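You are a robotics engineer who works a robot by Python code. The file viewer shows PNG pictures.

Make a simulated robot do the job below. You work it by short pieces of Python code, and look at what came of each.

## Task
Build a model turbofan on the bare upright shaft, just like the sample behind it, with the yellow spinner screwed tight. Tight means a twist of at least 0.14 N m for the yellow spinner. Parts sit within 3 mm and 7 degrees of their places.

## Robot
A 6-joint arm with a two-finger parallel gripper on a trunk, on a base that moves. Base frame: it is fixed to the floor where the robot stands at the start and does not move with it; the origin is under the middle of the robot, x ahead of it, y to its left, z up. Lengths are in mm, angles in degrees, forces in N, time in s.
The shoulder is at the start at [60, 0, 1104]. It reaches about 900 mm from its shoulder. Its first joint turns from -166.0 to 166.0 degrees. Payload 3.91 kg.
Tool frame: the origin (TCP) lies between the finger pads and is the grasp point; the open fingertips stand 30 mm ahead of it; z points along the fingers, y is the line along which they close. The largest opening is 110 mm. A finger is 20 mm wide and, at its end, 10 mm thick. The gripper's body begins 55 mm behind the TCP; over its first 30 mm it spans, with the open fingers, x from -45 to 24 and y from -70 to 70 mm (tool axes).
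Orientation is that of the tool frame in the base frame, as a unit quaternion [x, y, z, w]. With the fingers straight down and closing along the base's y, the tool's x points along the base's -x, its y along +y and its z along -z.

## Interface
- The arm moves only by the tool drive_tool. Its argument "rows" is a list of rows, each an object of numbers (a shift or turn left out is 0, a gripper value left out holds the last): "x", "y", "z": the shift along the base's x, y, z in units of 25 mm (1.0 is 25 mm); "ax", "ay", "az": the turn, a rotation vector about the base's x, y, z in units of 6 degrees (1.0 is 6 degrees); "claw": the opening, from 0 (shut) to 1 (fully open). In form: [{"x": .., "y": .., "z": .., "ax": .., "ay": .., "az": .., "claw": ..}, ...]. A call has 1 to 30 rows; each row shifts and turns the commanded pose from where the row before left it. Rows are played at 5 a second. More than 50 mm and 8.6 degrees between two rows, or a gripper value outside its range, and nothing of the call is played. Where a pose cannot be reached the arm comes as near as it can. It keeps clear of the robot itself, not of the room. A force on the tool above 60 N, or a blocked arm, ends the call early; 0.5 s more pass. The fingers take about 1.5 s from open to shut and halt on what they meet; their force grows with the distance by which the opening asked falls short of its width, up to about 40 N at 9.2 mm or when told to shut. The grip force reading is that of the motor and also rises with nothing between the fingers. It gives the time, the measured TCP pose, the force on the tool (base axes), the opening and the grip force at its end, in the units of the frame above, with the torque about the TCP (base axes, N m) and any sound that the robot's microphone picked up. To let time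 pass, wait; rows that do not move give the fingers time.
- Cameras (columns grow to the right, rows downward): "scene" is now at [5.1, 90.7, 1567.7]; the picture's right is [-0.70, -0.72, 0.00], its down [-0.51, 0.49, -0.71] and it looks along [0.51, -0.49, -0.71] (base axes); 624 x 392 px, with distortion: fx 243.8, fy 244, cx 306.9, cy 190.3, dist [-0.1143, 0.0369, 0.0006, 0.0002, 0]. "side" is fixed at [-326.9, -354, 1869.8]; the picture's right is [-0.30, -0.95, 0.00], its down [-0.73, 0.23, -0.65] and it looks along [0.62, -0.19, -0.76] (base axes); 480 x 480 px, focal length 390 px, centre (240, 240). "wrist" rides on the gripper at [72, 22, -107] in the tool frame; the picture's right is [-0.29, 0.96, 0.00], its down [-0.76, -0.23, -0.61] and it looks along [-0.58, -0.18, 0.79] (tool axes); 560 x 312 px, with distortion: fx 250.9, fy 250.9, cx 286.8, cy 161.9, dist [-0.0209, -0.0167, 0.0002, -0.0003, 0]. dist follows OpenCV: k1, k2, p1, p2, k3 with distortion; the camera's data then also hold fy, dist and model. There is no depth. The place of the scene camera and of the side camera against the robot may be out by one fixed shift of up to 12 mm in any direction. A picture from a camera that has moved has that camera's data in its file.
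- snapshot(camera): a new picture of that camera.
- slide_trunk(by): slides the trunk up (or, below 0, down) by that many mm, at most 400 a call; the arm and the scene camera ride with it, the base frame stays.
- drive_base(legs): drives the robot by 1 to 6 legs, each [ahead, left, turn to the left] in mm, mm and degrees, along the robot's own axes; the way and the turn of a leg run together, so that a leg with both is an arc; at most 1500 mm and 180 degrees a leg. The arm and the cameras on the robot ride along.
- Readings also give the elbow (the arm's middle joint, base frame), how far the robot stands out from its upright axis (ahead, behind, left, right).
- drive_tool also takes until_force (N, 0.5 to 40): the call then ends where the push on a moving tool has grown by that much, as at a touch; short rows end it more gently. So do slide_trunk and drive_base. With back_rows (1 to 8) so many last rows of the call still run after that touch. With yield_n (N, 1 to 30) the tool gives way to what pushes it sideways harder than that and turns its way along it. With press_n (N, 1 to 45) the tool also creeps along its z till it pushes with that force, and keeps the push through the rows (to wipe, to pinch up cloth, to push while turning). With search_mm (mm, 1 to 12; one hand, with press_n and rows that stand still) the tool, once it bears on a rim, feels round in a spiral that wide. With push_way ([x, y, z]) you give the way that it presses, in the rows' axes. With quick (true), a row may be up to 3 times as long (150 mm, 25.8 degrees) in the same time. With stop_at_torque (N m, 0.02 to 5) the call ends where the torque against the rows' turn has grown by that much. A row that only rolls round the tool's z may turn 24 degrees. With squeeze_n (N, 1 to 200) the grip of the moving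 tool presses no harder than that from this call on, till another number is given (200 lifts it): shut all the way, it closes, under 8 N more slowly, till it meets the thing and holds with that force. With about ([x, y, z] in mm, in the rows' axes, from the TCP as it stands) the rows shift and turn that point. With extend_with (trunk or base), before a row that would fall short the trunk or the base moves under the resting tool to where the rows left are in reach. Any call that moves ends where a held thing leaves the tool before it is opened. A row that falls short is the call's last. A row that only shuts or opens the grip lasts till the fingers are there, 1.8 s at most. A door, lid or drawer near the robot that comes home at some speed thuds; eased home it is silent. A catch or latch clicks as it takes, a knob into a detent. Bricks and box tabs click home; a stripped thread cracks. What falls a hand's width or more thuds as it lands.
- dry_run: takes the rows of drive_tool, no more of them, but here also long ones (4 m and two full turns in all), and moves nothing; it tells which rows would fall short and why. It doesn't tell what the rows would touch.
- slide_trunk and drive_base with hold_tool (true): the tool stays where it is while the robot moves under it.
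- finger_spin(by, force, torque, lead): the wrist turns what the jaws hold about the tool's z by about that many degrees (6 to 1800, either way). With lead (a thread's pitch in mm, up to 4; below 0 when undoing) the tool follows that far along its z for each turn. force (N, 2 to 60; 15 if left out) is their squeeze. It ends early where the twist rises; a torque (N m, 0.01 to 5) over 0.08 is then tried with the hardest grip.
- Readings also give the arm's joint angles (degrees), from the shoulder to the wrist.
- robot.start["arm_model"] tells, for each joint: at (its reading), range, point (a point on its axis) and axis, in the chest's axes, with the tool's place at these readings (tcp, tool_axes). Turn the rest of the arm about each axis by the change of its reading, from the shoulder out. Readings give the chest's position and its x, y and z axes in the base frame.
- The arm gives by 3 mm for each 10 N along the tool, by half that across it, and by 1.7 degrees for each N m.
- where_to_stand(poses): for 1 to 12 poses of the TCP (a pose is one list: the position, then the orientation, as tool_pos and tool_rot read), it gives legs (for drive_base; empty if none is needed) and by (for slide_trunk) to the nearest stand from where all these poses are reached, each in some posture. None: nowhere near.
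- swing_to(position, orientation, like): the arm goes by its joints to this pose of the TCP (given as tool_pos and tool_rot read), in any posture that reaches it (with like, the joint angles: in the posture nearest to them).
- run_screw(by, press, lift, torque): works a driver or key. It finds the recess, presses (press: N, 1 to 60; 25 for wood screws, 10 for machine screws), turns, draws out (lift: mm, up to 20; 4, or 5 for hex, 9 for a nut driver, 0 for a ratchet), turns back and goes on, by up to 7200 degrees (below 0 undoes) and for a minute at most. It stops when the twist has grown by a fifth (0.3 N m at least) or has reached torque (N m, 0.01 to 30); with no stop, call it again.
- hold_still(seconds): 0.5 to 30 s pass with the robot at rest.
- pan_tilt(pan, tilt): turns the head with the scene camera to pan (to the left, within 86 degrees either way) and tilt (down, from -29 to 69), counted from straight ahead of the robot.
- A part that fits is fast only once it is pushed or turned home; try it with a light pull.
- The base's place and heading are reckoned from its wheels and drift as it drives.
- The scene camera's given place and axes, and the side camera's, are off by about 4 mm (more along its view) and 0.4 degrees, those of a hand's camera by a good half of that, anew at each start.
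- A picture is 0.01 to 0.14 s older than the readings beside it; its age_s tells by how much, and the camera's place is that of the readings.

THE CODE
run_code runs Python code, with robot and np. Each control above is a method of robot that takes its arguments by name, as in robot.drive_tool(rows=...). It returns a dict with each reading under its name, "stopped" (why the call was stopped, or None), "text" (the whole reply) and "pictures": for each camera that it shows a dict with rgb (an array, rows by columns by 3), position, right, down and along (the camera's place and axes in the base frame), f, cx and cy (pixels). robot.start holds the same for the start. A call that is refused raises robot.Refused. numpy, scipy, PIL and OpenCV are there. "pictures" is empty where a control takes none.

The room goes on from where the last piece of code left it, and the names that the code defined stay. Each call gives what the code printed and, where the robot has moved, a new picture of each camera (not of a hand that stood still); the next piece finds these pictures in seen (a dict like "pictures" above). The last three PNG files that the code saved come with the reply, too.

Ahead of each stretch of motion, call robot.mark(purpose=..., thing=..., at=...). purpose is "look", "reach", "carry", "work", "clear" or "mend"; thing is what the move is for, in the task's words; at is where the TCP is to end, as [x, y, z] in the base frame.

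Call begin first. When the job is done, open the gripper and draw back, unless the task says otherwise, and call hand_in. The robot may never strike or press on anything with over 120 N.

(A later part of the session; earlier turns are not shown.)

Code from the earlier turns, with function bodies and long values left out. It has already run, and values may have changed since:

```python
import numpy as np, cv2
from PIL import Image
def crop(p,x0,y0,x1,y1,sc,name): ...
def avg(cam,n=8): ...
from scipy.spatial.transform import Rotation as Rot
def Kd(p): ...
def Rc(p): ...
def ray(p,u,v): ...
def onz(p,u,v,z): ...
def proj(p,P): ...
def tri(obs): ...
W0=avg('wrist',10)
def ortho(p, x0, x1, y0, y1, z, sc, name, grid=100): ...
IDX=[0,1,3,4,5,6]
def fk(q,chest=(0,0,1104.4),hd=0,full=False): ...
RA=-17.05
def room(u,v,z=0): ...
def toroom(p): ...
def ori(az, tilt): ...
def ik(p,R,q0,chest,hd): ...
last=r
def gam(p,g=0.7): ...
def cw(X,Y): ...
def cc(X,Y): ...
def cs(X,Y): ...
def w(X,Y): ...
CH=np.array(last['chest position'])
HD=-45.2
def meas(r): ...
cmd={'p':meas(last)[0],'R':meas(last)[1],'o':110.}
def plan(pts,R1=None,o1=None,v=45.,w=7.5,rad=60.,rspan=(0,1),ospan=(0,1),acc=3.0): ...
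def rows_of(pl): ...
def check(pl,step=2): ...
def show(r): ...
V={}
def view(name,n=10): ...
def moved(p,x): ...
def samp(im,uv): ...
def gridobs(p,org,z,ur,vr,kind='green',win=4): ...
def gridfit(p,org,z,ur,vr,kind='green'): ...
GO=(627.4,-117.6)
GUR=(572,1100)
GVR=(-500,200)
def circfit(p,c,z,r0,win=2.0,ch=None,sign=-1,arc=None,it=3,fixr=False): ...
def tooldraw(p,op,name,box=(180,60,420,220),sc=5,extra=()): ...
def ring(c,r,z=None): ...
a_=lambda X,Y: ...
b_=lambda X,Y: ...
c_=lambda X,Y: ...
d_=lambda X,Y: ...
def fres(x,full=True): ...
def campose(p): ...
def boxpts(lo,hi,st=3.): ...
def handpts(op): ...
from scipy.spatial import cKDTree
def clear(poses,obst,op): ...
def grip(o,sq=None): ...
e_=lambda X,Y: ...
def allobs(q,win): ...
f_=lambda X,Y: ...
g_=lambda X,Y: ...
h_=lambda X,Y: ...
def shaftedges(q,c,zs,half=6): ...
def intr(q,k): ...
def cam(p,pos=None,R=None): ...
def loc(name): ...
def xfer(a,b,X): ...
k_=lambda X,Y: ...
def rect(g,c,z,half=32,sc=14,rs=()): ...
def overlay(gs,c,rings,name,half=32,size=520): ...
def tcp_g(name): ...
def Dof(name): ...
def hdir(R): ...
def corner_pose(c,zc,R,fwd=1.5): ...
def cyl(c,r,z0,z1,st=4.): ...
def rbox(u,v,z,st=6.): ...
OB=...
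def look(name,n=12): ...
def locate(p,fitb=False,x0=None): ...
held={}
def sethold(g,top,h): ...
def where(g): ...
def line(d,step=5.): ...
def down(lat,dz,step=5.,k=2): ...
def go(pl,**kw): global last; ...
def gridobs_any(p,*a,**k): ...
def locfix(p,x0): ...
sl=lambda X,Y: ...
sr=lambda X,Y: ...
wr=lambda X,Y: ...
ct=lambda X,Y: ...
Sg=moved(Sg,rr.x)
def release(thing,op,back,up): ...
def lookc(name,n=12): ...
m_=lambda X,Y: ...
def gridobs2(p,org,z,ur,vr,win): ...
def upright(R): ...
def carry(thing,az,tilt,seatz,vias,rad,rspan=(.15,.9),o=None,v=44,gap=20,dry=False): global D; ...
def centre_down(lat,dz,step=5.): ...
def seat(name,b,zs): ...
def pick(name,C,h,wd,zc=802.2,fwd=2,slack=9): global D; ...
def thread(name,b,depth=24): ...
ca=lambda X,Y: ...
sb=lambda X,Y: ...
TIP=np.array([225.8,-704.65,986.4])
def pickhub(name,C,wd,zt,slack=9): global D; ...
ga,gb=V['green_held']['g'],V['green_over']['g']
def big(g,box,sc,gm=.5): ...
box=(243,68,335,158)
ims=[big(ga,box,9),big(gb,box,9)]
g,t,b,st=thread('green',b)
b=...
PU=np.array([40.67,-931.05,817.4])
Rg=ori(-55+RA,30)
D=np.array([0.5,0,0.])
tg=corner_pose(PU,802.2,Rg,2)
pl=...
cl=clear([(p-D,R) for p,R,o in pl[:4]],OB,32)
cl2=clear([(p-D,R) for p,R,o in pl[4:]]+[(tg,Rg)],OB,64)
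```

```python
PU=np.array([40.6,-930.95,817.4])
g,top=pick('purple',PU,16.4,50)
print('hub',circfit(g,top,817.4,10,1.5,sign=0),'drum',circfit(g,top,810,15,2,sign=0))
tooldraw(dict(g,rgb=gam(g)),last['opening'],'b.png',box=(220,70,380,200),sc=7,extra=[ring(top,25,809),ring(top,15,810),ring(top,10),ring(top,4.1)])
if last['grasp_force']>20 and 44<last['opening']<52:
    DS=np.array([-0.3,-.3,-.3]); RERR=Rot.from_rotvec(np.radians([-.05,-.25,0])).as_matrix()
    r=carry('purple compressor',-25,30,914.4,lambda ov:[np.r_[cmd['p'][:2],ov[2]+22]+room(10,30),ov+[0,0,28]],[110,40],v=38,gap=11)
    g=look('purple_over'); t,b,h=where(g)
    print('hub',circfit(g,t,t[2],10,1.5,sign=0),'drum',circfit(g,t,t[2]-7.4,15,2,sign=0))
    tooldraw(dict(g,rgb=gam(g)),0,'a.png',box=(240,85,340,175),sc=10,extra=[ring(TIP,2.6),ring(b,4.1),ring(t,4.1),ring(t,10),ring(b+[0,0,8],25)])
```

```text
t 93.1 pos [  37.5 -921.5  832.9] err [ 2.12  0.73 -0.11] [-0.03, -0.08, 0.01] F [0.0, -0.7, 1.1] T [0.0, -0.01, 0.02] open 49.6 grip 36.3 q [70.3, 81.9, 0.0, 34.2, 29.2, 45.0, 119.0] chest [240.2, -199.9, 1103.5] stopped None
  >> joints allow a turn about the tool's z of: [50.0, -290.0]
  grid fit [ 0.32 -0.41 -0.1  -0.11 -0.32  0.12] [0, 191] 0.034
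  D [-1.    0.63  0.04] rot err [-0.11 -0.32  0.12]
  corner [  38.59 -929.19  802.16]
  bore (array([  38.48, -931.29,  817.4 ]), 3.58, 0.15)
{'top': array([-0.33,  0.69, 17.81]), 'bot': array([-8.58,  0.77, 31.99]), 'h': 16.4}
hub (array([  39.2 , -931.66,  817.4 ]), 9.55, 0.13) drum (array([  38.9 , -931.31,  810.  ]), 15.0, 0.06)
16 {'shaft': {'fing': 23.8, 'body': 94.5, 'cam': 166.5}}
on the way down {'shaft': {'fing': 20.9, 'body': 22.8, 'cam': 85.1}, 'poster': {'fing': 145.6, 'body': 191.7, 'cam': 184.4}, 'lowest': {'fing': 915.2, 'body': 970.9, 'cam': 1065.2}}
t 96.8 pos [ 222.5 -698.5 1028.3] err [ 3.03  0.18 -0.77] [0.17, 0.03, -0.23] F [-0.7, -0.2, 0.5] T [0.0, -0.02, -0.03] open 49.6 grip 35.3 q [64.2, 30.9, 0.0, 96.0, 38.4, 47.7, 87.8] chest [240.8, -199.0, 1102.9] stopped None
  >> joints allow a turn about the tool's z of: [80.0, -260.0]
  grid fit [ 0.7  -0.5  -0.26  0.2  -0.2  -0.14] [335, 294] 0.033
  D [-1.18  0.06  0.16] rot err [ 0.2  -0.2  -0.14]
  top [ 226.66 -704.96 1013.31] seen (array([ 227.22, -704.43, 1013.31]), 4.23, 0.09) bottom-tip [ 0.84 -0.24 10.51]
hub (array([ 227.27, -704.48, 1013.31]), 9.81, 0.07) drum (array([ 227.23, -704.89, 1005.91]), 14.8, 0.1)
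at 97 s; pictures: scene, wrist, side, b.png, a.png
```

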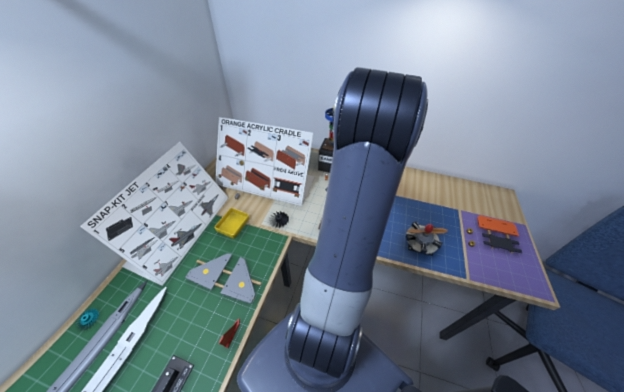

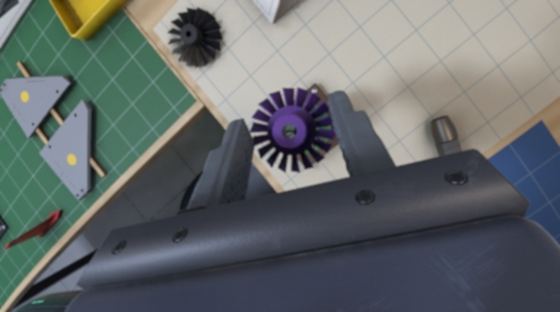

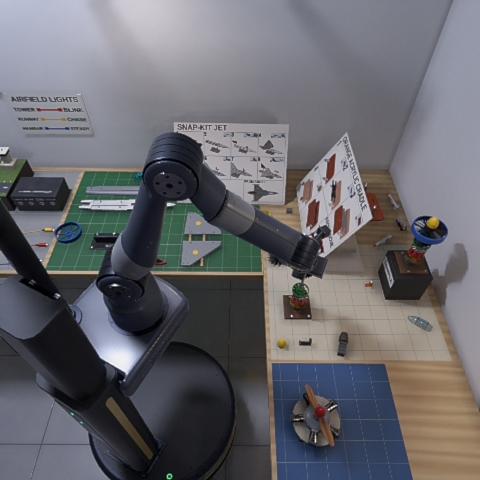

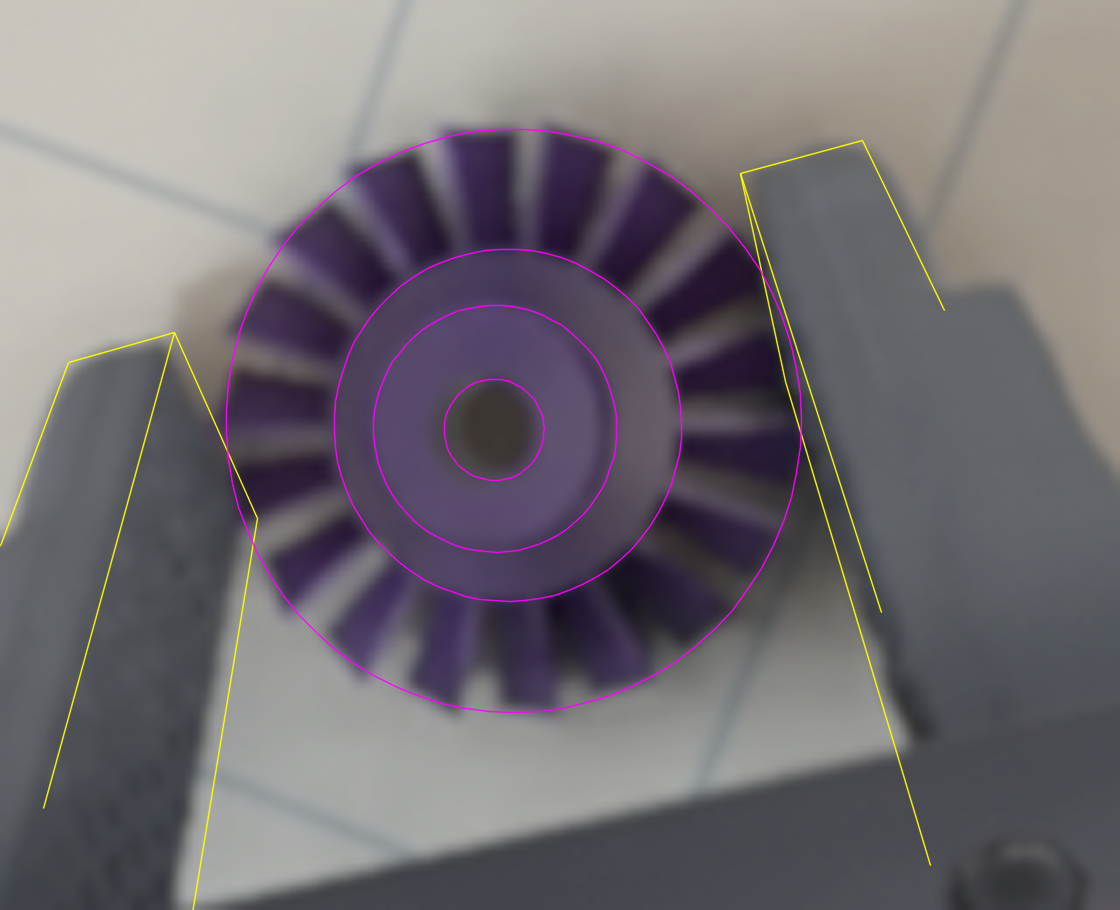

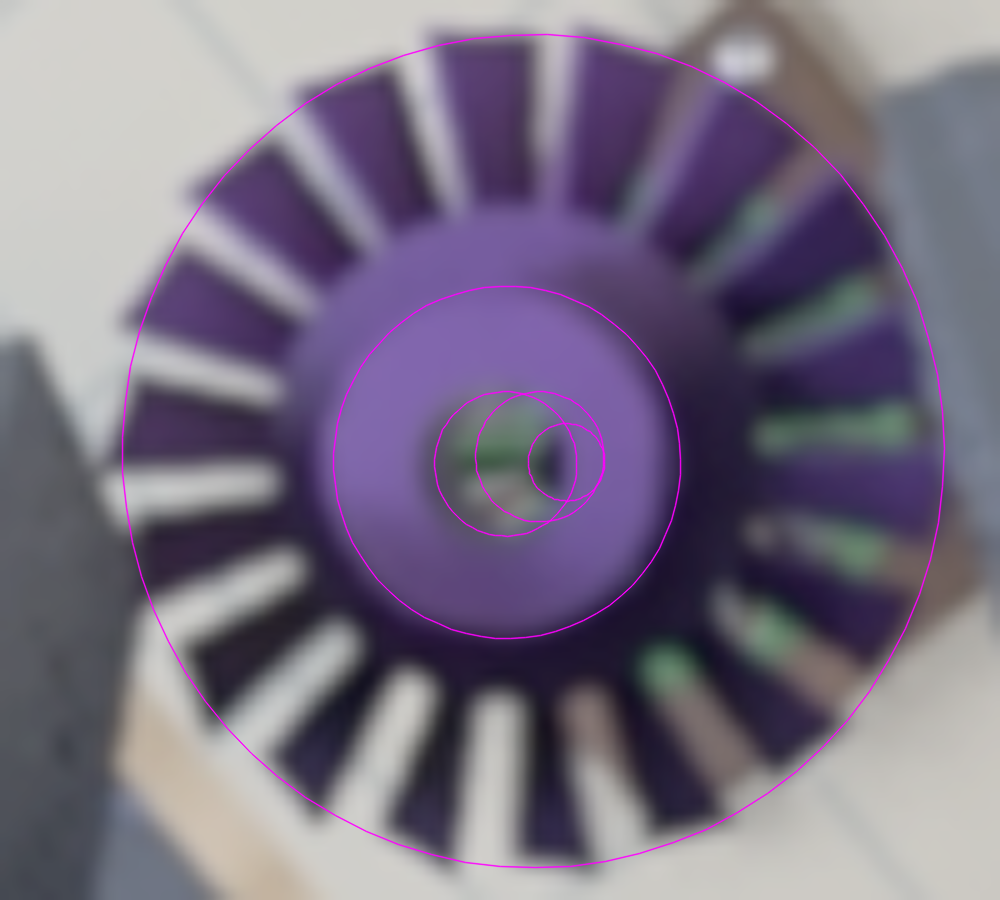

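```python
dd=(np.array([227.25,-704.55,t[2]])-t)@g['tR']; held['top']=held['top']+dd; held['bot']=held['bot']+dd
t,b,h=where(g)
g,t,b,st=thread('purple',b)
if not st: g,t,b=seat('purple',b,914.6)
tooldraw(dict(g,rgb=gam(g)),0,'a.png',box=(220,70,380,200),sc=7,extra=[ring(TIP,2.1),ring(t,10),ring(b+[0,0,8],25)])
```

```text
top [ 227.25 -704.55 1013.31] seen (array([ 227.22, -704.43, 1013.31]), 4.23, 0.09) bottom-tip [ 1.44  0.17 10.51]
t 98.5 pos [ 220.2 -699.5  995.3] err [ 2.16 -0.65  0.74] [-0.28, -0.04, -0.09] F [0.5, 1.2, 0.5] T [0.07, 0.01, 0.0] open 49.6 grip 35.0 q [64.5, 34.7, 0.0, 97.3, 42.2, 43.7, 82.4] chest [240.9, -198.8, 1102.9] stopped None
  >> joints allow a turn about the tool's z of: [90.0, -250.0]
  grid fit [ 0.33 -0.11  1.67 -0.2  -0.29 -0.09] [242, 250] 0.033
  D [-1.01  0.57 -1.63] rot err [-0.2  -0.29 -0.09]
  top [ 225.67 -705.33  980.65] seen (array([ 225.81, -704.95,  980.65]), 4.52, 0.07) bottom-tip [ -0.11  -0.72 -22.15]
t 99.8 pos [ 220.6 -698.1  948.2] err [ 2.56  0.75 -0.71] [-0.2, 0.17, -0.11] F [-0.8, 0.4, 0.9] T [0.02, 0.0, -0.01] open 49.4 grip 34.5 q [64.5, 40.5, 0.0, 98.6, 47.7, 38.7, 74.9] chest [240.6, -199.0, 1102.9] stopped None
  >> joints allow a turn about the tool's z of: [90.0, -240.0]
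t 100.9 pos [ 220.7 -697.8  945.4] err [2.66 1.05 3.49] [-0.2, 0.17, -0.11] F [-2.0, 0.9, 1.8] T [-0.03, 0.01, 0.02] open 49.4 grip 34.1 q [64.5, 41.0, 0.0, 98.6, 48.1, 38.4, 74.4] chest [240.6, -198.9, 1102.9] stopped stopped in row 3: the force on the tool changed by as much as was asked; the commanded pose now lies on the row's line, as far along as the tool got
  >> joints allow a turn about the tool's z of: [90.0, -240.0]
  >> stopped in row 3: the force on the tool changed by as much as was asked; the commanded pose now lies on the row's line, as far along as the tool got
  grid fit [ 0.05  0.73  1.2  -0.17 -0.19 -0.11] [151, 206] 0.029
  D [-0.52 -0.33 -1.16] rot err [-0.17 -0.19 -0.11]
  top [ 225.15 -704.43  931.  ] seen (array([ 222.9 , -708.48,  931.  ]), 4.01, 0.27) bottom-tip [ -0.67   0.18 -71.8 ]
  seat z 914.6030404716691 top 931.0029942954266
at 101 s; pictures: scene, wrist, side, a.png
```

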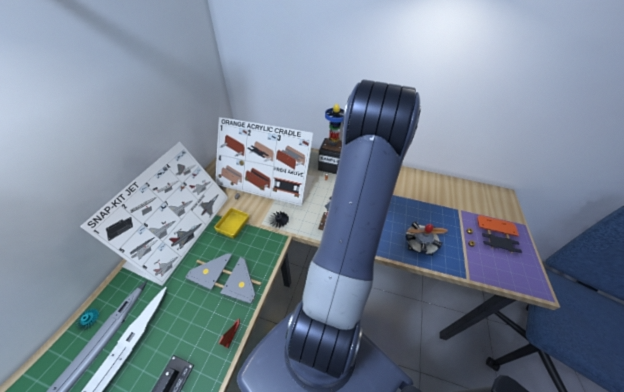

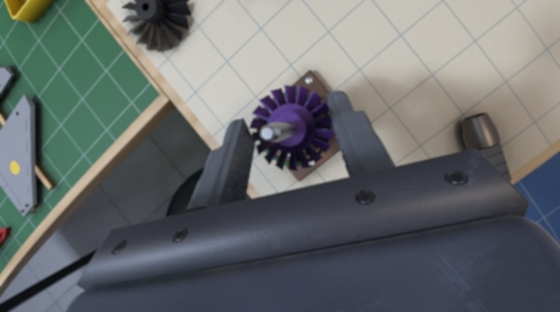

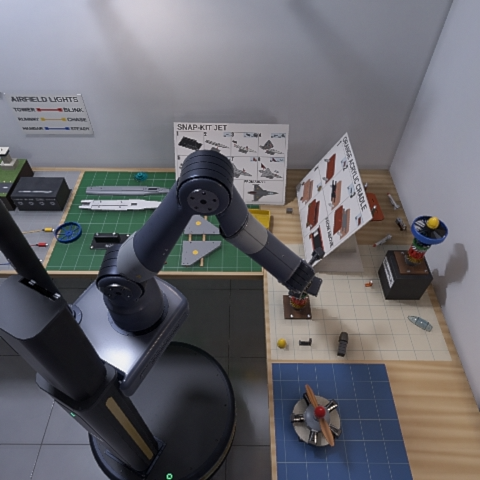

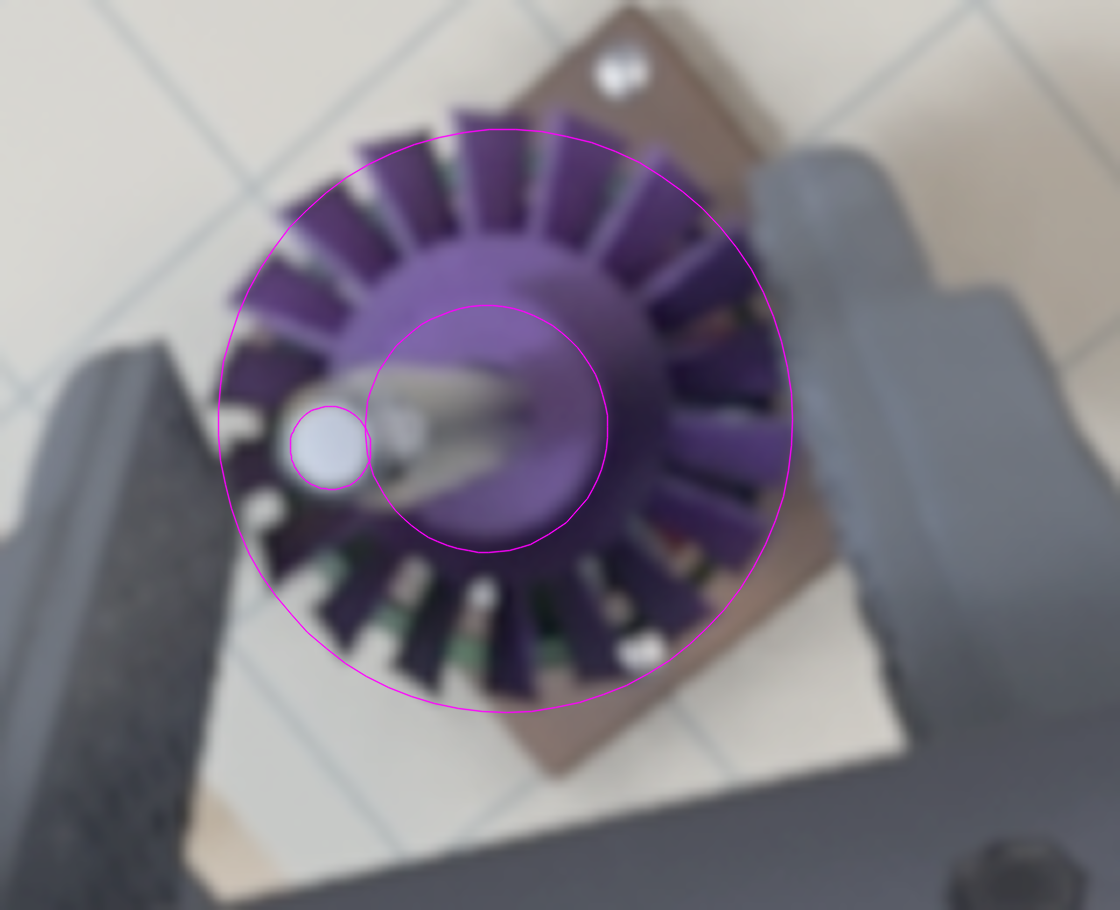

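```python
def armclear(pl,keys):
    q=np.array(last['joint angles'])[IDX]; out={k:1e9 for k in keys}; T={k:cKDTree(OB[k]) for k in keys}
    for p,R,*_ in pl:
        q,e=ik(p,R,q,CH,HD); J=fk(q,CH,HD,True)[2]
        X=np.vstack([J[2]+(J[4]-J[2])*t for t in np.linspace(0,1,15)])
        for k in keys: out[k]=min(out[k],round(float(T[k].query(X)[0].min())-60))
    return out
def near(cl,lim=60): return {k:v for k,v in cl.items() if min(v.values())<lim}
OB['stack']=np.vstack([cyl(TIP,25,810,924),cyl(TIP,10,924,931)])
OB['poster2']=np.array([room(885+t*153,v,801+t*262) for v in np.arange(-620,-172,8.) for t in np.linspace(0,1,40)])
TL=np.array([989,-317,817.4])
r=release('purple compressor',64,38,25)
Rg=ori(35+RA,30); D=np.array([1.5,0,0.]); tg=corner_pose(TL,802.2,Rg,2)
pl=plan([room(395,-480,1000),room(580,-260,1000),tg+D+room(-70,-10,140),tg+D+[0,0,26]],Rg,72,v=46,rad=[70,120,90],rspan=(0.05,.75),ospan=(.3,.8))
cl=clear([(p-D,R) for p,R,o in pl]+[(tg,Rg)],OB,68); print(len(pl),near(cl)); ac=armclear(pl+[(tg,Rg)],['poster2','box']); print(ac); check(pl,4)
if min(min(cl[k].values()) for k in OB)>8 and min(ac.values())>25:
    robot.mark(purpose='reach',thing='teal compressor',at=(tg+D).tolist())
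    r=go(pl); g=look('teal_pre')
    TL=circfit(g,TL,817.4,4,3.8,sign=1)[0]; print(TL)
    overlay([g],TL,[(10,817.4),(16,810),(27,809),(27,802)],'a.png',half=36)
```

```text
t 102.6 pos [ 192.5 -673.3  969.5] err [ 2.68  0.1  -0.9 ] [-0.26, 0.1, 0.04] F [0.8, -0.2, -0.7] T [-0.02, -0.02, 0.03] open 64.3 grip 0.1 q [69.6, 36.4, 0.0, 100.7, 45.0, 42.5, 73.5] chest [240.7, -199.0, 1102.9] stopped None
  >> joints allow a turn about the tool's z of: [100.0, -240.0]
24 {'shaft': {'fing': 31.5, 'body': 70.7, 'cam': 112.1}, 'fus': {'fing': 19.8, 'body': 36.2, 'cam': 151.2}, 'wall': {'fing': 29.0, 'body': 37.8, 'cam': 26.8}, 'poster2': {'fing': 84.7, 'body': 45.9, 'cam': 115.7}, 'stack': {'fing': 30.5, 'body': 109.9, 'cam': 165.5}}
{'poster2': 55, 'box': 293}
0 [ 192.99 -666.75  972.4 ] [ 69.75  35.47 101.71  44.77  42.76  73.5 ] dq 1.0 0.0
4 [ 280.41 -547.37  999.66] [ 64.06  17.   124.82  48.2   40.28  67.37] dq 5.9 0.0
8 [ 435.56 -449.91  999.42] [ 27.74   7.29 137.23  56.32  30.03  75.18] dq 11.8 0.0
12 [ 606.74 -386.1   992.02] [-11.18  19.16 124.14  56.71  21.22  91.82] dq 6.8 0.0
16 [ 784.13 -341.18  981.  ] [-27.38  37.72  95.27  39.02  27.22 112.76] dq 8.1 0.0
20 [ 945.28 -314.57  916.67] [-34.76  62.11  60.41  25.66  33.24 133.02] dq 8.6 0.0
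23 [ 982.32 -319.65  859.03] [-34.92  73.4   47.78  24.7   34.4  134.27] dq 1.6 0.0
every row is in reach
t 108.2 pos [ 983.4 -319.6  859.5] err [1.08 0.05 0.47] [0.11, -0.14, -0.06] F [0.0, -0.3, -0.3] T [0.02, 0.01, -0.01] open 72.3 grip 0.0 q [-34.9, 73.2, 0.0, 48.2, 25.3, 34.1, 133.8] chest [243.0, -200.3, 1104.0] stopped None
  >> joints allow a turn about the tool's z of: [40.0, -300.0]
  grid fit [-2.37  2.29  0.26  0.38 -0.19 -0.05] [94, 0] 0.031
  D [ 1.93 -3.16 -0.32] rot err [ 0.38 -0.19 -0.05]
[ 992.12 -315.81  817.4 ]
at 108 s; pictures: scene, wrist, side, a.png
```

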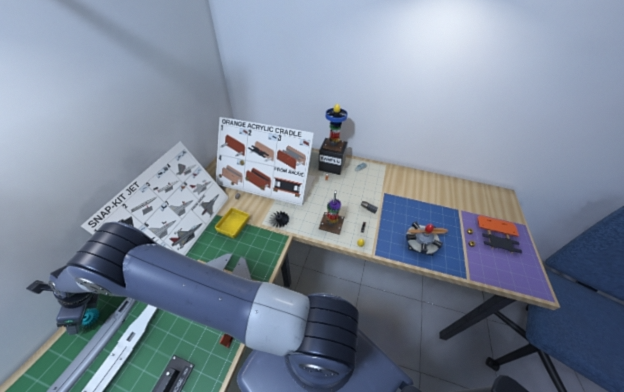

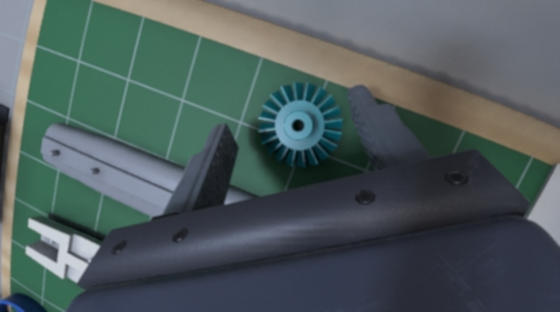

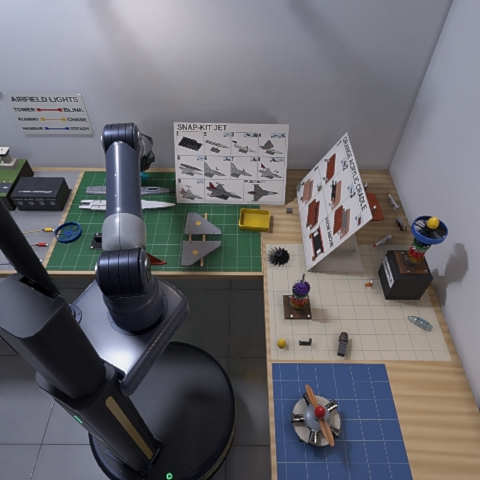

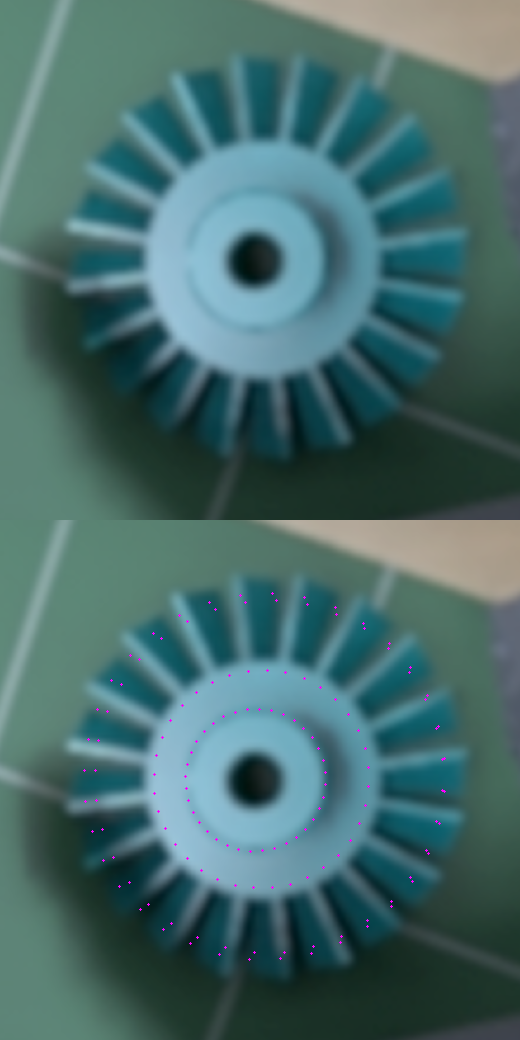

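```python
g,top=pick('teal',TL,16.4,59)
print('hub',circfit(g,top,817.4,10,1.5,sign=0),'drum',circfit(g,top,810,17.7,2,sign=0))
tooldraw(dict(g,rgb=gam(g)),last['opening'],'b.png',box=(220,70,380,200),sc=7,extra=[ring(top,29.5,809),ring(top,17.7,810),ring(top,10),ring(top,4.1)])
if last['grasp_force']>20 and 54<last['opening']<62:
    DS=np.array([0.2,-.3,-.3])
    r=carry('teal compressor',-15,30,931,lambda ov:[cmd['p']+room(-20,0,170),room(580,-260,ov[2]+20),ov+[0,0,28]],[110,140,40],v=44,gap=11,rspan=(.22,.9))
    g=look('teal_over'); t,b,h=where(g)
    print('hub',circfit(g,t,t[2],10,1.5,sign=0),'drum',circfit(g,t,t[2]-7.4,17.7,2,sign=0))
    tooldraw(dict(g,rgb=gam(g)),0,'a.png',box=(230,75,350,185),sc=8,extra=[ring(TIP,2.6),ring(b,4.1),ring(t,4.1),ring(t,10),ring(b+[0,0,9],17.7),ring(b+[0,0,8],29.5)])
```

```text
t 109.9 pos [ 989.1 -323.9  833. ] err [ 3.33 -2.09  0.33] [-0.16, 0.19, -0.12] F [-0.3, -0.3, 0.7] T [-0.04, 0.01, -0.01] open 59.0 grip 38.0 q [-34.8, 76.9, 0.0, 45.1, 25.1, 33.6, 133.6] chest [243.1, -200.3, 1104.0] stopped None
  >> joints allow a turn about the tool's z of: [40.0, -300.0]
  grid fit [-0.73  2.23  0.78  0.09  0.04 -0.04] [90, 0] 0.029
  D [ 0.82 -2.44 -0.82] rot err [ 0.09  0.04 -0.04]
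  corner [ 991.21 -317.3   802.66]
  bore (array([ 992.44, -316.92,  817.4 ]), 3.98, 0.03)
{'top': array([-1.21, -0.  , 17.88]), 'bot': array([-9.41,  0.02, 32.08]), 'h': 16.4}
hub (array([ 992.61, -316.98,  817.4 ]), 9.41, 0.12) drum (array([ 992.49, -317.2 ,  810.  ]), 17.37, 0.06)
27 {'shaft': {'fing': 28.8, 'body': 94.7, 'cam': 167.1}, 'fus': {'fing': 28.9, 'body': 43.2, 'cam': 159.3}, 'wall': {'fing': 27.5, 'body': 33.7, 'cam': 22.8}}
on the way down {'shaft': {'fing': 26.0, 'body': 37.1, 'cam': 102.1}, 'poster': {'fing': 141.9, 'body': 181.7, 'cam': 180.8}, 'lowest': {'fing': 932.4, 'body': 988.5, 'cam': 1082.4}}
t 116.3 pos [ 222.7 -701.2 1029.4] err [ 3.4  -0.41 -0.19] [-0.22, -0.08, 0.17] F [-0.2, 0.4, 0.8] T [-0.01, 0.04, 0.02] open 59.0 grip 37.1 q [64.8, 32.9, 0.0, 92.2, 36.9, 54.3, 79.9] chest [240.3, -200.4, 1103.8] stopped None
  >> joints allow a turn about the tool's z of: [90.0, -250.0]
  grid fit [ 0.92  0.13  1.25 -0.11 -0.3   0.24] [228, 289] 0.034
  D [-1.5   0.1  -1.23] rot err [-0.11 -0.3   0.24]
  top [ 227.53 -705.03 1014.74] seen (array([ 227.59, -705.01, 1014.74]), 4.16, 0.03) bottom-tip [ 1.74 -0.4  11.94]
hub (array([ 227.54, -705.  , 1014.74]), 9.87, 0.05) drum (array([ 227.49, -705.53, 1007.34]), 17.14, 0.1)
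at 116 s; pictures: scene, wrist, side, b.png, a.png
```

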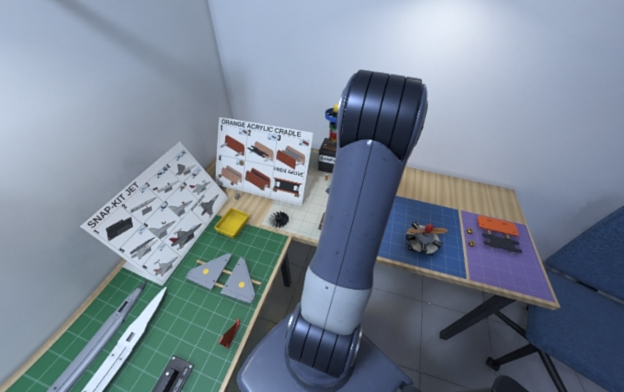

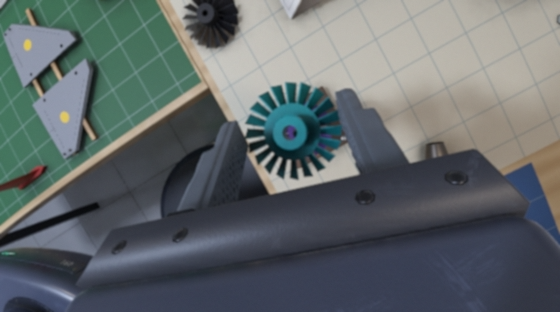

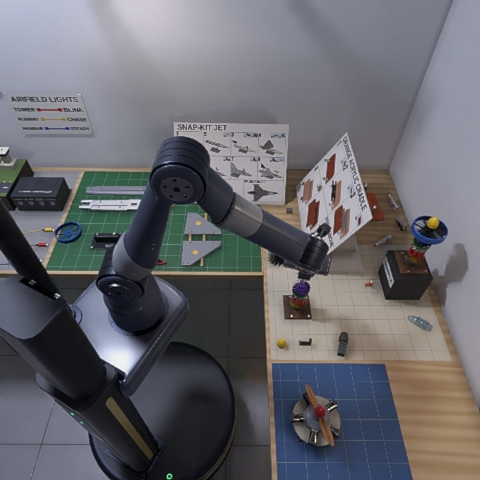

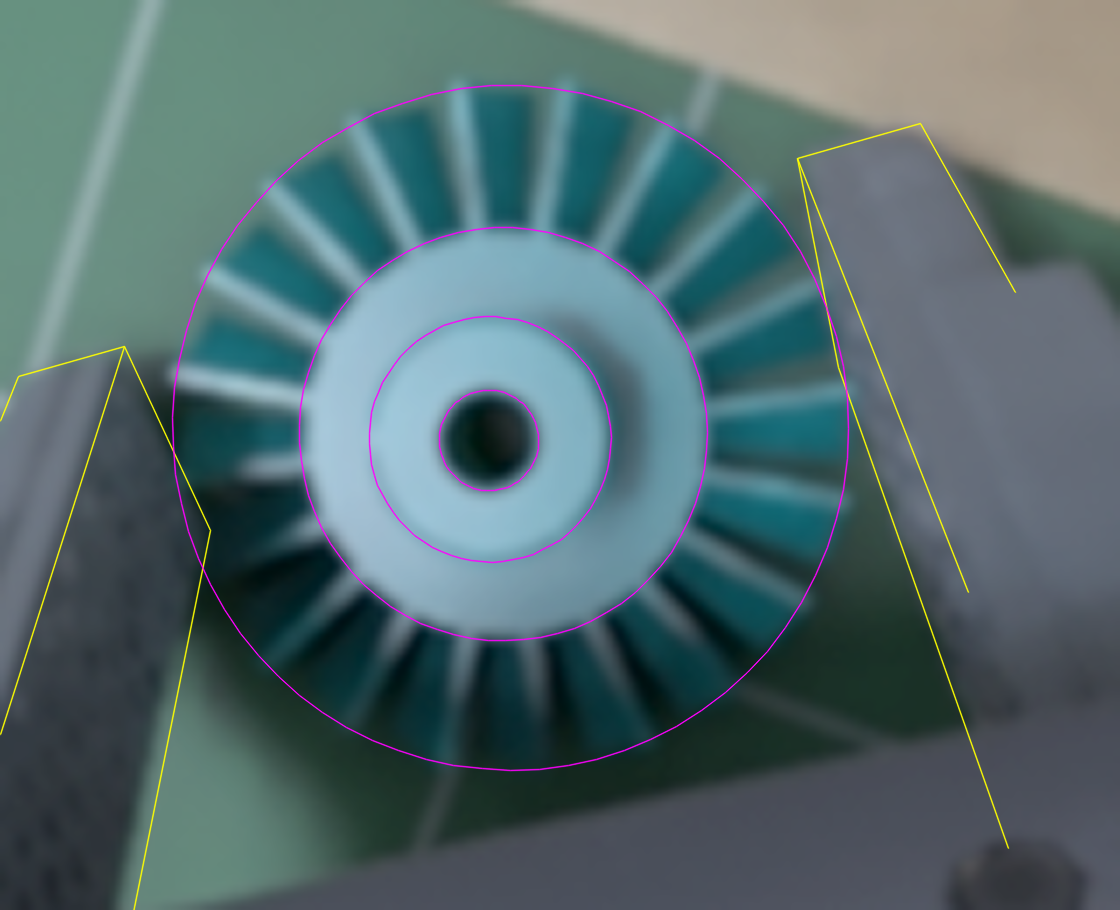

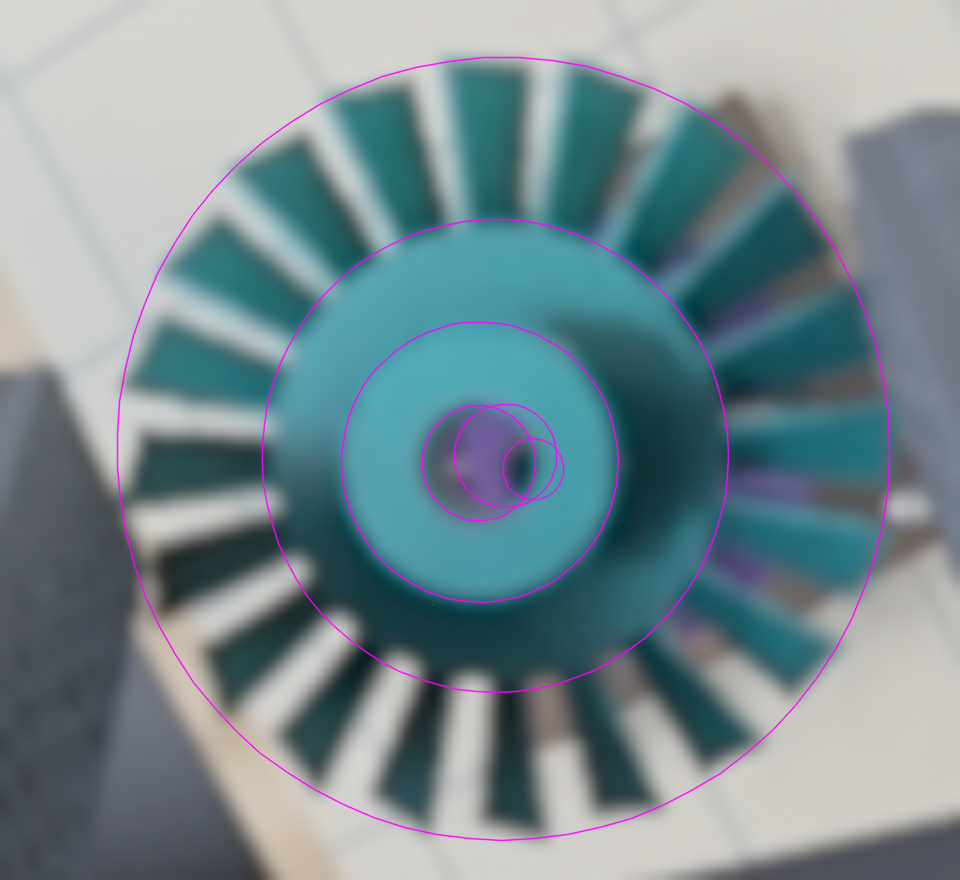

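```python
def thread(name,b,depth=24,k=2.5):
    r=go(down(TIP-b,b[2]-TIP[2]+depth,k=k),until_force=6)
    g=look(name+'_on'); t,b,h=where(g)
    return g,t,b,r['stopped']
g,t,b,st=thread('teal',b)
if not st: g,t,b=seat('teal',b,931)
W0c=cam(W0,*campose(W0)); A0=moved(W0c,gridfit(W0c,GO,801,GUR,GVR)[0])
BL,e=tri([(A0,1079/4-.5,120+279/4-.5),sl(344,466)]); print(BL,e,toroom(BL))
overlay([A0,Sg,V['teal_pre']['g']],BL,[(45,801),(45,821),(10,BL[2])],'a.png',half=70)
print('plug',toroom(onz(*sl(270,449),805)),toroom(onz(*sl(240,523),805)),'stand',toroom(onz(*sl(470,470),805)),toroom(onz(*sl(450,545),805)),'white fus',toroom(onz(*sl(395,340),805)))
```

```text
t 118.3 pos [ 220.6 -700.6  992.7] err [ 3.04 -0.21 -0.95] [-0.22, 0.03, 0.27] F [1.7, 0.1, 0.5] T [-0.01, -0.07, 0.01] open 59.0 grip 37.6 q [65.1, 37.0, 0.0, 93.6, 39.6, 50.1, 75.3] chest [240.3, -200.4, 1103.8] stopped None
  >> joints allow a turn about the tool's z of: [90.0, -240.0]
  grid fit [ 0.48  0.11  0.37 -0.14 -0.32  0.28] [154, 248] 0.032
  D [-1.09  0.19 -0.33] rot err [-0.14 -0.32  0.28]
  top [ 225.39 -704.73  977.91] seen (array([ 225.75, -704.65,  977.91]), 4.59, 0.12) bottom-tip [ -0.39  -0.11 -24.89]
t 119.4 pos [ 220.5 -701.1  967.6] err [ 2.94 -0.71  0.46] [-0.14, -0.22, 0.21] F [3.3, 0.2, 0.6] T [-0.03, -0.07, 0.01] open 59.0 grip 37.5 q [65.2, 40.2, 0.0, 94.2, 41.7, 47.5, 72.0] chest [240.5, -200.4, 1103.8] stopped None
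  >> joints allow a turn about the tool's z of: [100.0, -240.0]
t 120.6 pos [ 219.5 -701.3  963.6] err [ 1.94 -0.91  3.46] [-0.14, -0.22, 0.21] F [0.0, 1.3, 2.2] T [0.03, -0.04, 0.04] open 59.0 grip 36.8 q [65.1, 40.7, 0.0, 94.2, 42.0, 46.9, 71.6] chest [240.3, -200.2, 1103.8] stopped stopped in row 3: the force on the tool changed by as much as was asked; the commanded pose now lies on the row's line, as far along as the tool got
  >> joints allow a turn about the tool's z of: [100.0, -240.0]
  >> stopped in row 3: the force on the tool changed by as much as was asked; the commanded pose now lies on the row's line, as far along as the tool got
  grid fit [ 0.25 -0.33  0.61 -0.07 -0.41  0.26] [125, 210] 0.031
  D [-1.05  0.48 -0.6 ] rot err [-0.07 -0.41  0.26]
  top [ 225.37 -705.    948.13] seen (array([ 225.44, -704.58,  948.13]), 4.86, 0.28) bottom-tip [ -0.38  -0.36 -54.67]
  seat z 931.734359312821 top 948.1342976320016
[747.   -25.39 808.19] [0.2, 0.2] [721.62 194.75 808.19]
plug [740.06 255.6  805.  ] [670.01 255.   805.  ] stand [720.95 103.73 805.  ] [651.26 100.57 805.  ] white fus [852.41 194.25 805.  ]
at 121 s; pictures: scene, wrist, side, a.png
```

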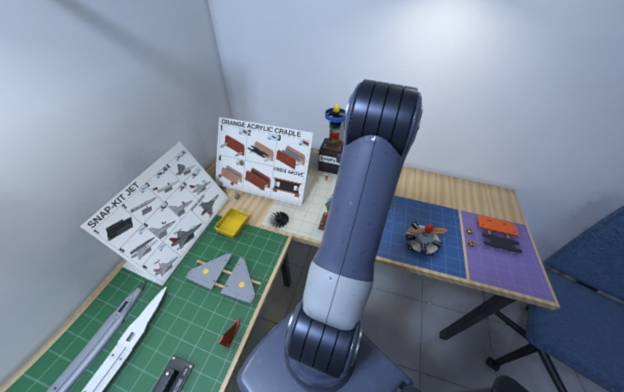

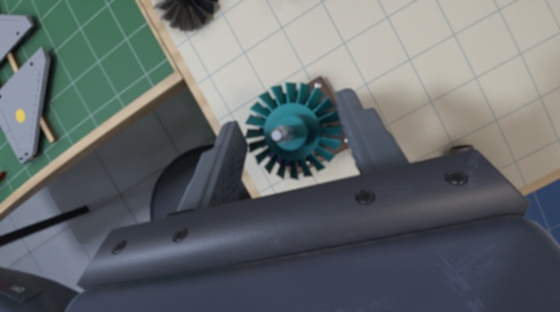

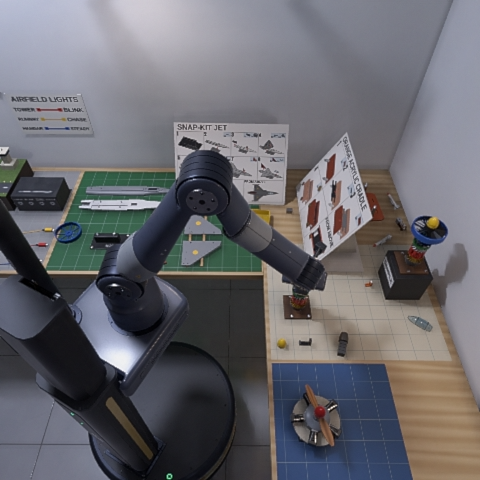

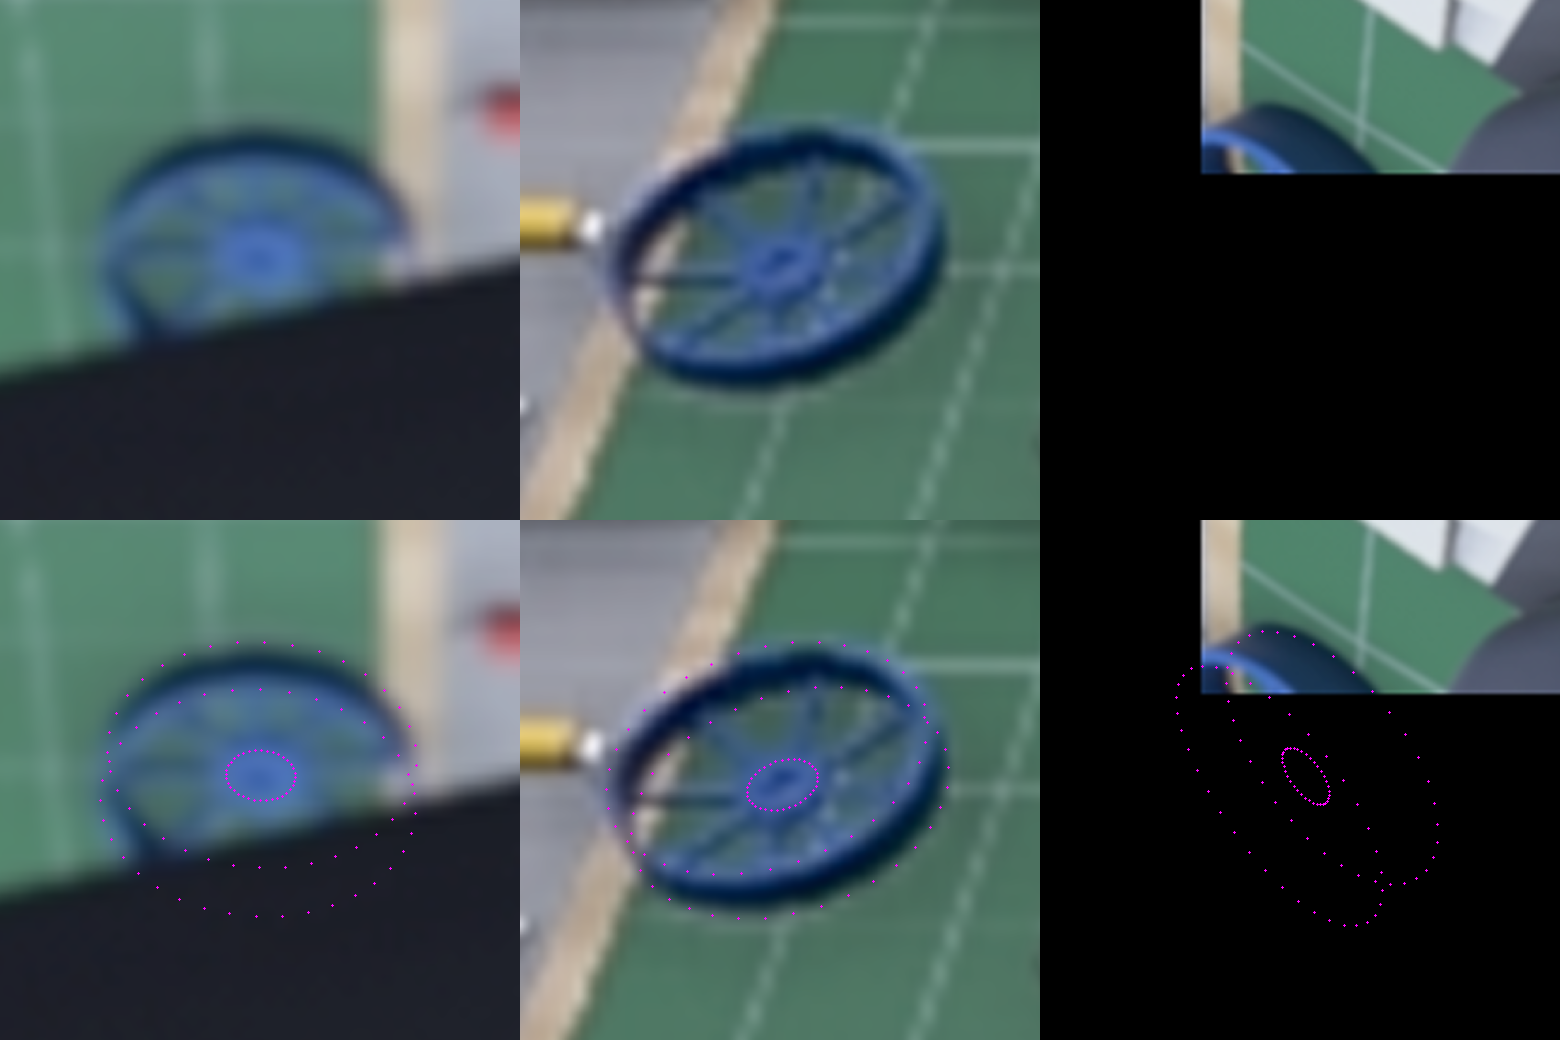

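```python
OB['stack']=np.vstack([cyl(TIP,30,810,940),cyl(TIP,10,940,948)])
OB['plugs']=rbox((600,750),(250,320),(801,815)); OB['stand']=rbox((645,725),(-30,106),(801,850))
r=release('teal compressor',72,38,25)
Rg=ori(65+RA,20); D=np.array([1.5,-1,0.]); tg=corner_pose(BL,803,Rg,5)
pl=plan([room(400,-470,1010),room(570,-230,1000),tg+D+room(-20,-50,130),tg+D+[0,0,30]],Rg,104,v=46,rad=[70,120,90],rspan=(0.05,.8),ospan=(.3,.8))
cl=clear([(p-D,R) for p,R,o in pl[:6]],OB,72); cl2=clear([(p-D,R) for p,R,o in pl[6:]]+[(tg,Rg)],OB,104); print(len(pl),near(cl),near(cl2)); check(pl,4)
if min(min(c[k].values()) for c in (cl,cl2) for k in OB)>8:
    robot.mark(purpose='reach',thing='blue fan case',at=(tg+D).tolist())
    r=go(pl); g=look('blue_pre')
    for z in (805,807,809): print(circfit(g,BL,z,4,3.8,sign=1))
    BL=circfit(g,BL,807,4,3.8,sign=1)[0]
    overlay([g],BL,[(10,807),(45,801),(45,820)],'a.png',half=56,size=700)
```

```text
t 122.3 pos [ 189.  -680.3  987.8] err [ 3.65 -0.07 -0.8 ] [-0.14, -0.22, 0.21] F [-0.4, 0.3, 0.5] T [0.03, 0.04, 0.01] open 71.7 grip 0.1 q [70.2, 37.0, 0.0, 95.1, 39.4, 51.5, 70.4] chest [240.1, -200.4, 1103.8] stopped None
  >> joints allow a turn about the tool's z of: [100.0, -240.0]
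23 {'shaft': {'fing': 26.1, 'body': 82.1, 'cam': 128.5}, 'stack': {'fing': 27.5, 'body': 108.0, 'cam': 165.6}} {'fus': {'fing': 42.7, 'body': 83.7, 'cam': 137.1}, 'plugs': {'fing': 16.9, 'body': 83.7, 'cam': 139.4}, 'stand': {'fing': 54.4, 'body': 23.9, 'cam': 136.1}}
0 [ 188.82 -673.57  989.85] [70.28 35.84 96.54 39.26 51.14 70.41] dq 1.4 0.0
4 [ 271.69 -548.45 1007.88] [ 65.5   17.97 120.58  40.53  47.56  62.  ] dq 6.2 0.0
8 [ 414.25 -434.59 1002.49] [ 31.81   5.9  135.74  41.83  38.98  68.07] dq 11.3 0.0
12 [ 539.72 -302.95  990.48] [-19.12   9.73 133.76  39.51  27.32  92.31] dq 11.9 0.0
16 [ 648.21 -156.98  974.01] [-51.59  25.56 115.16  29.44  26.6  114.87] dq 6.0 0.0
20 [735.33 -42.19 891.3 ] [-65.35  48.36  94.1   25.54  21.68 129.7 ] dq 5.9 0.0
22 [744.39 -30.95 864.51] [-66.3   53.07  91.07  26.92  19.92 129.04] dq 1.2 0.0
every row is in reach
t 127.9 pos [746.  -30.7 864.7] err [1.61 0.25 0.19] [-0.03, -0.3, -0.17] F [-0.1, 0.1, 0.4] T [0.02, 0.02, -0.04] open 103.8 grip 0.1 q [-66.2, 52.7, 0.0, 91.5, 27.3, 19.5, 128.6] chest [242.9, -198.8, 1102.9] stopped None
  >> joints allow a turn about the tool's z of: [40.0, -300.0]
  grid fit [-3.    1.78  1.37  0.22 -0.18 -0.11] [48, 0] 0.015
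  D [ 2.64 -2.32 -1.23] rot err [ 0.22 -0.18 -0.11]
(array([749.08, -25.36, 805.  ]), 4.15, 0.04)
(array([749.37, -25.3 , 807.  ]), 4.11, 0.04)
(array([749.66, -25.24, 809.  ]), 4.06, 0.04)
at 128 s; pictures: scene, wrist, side, a.png
```

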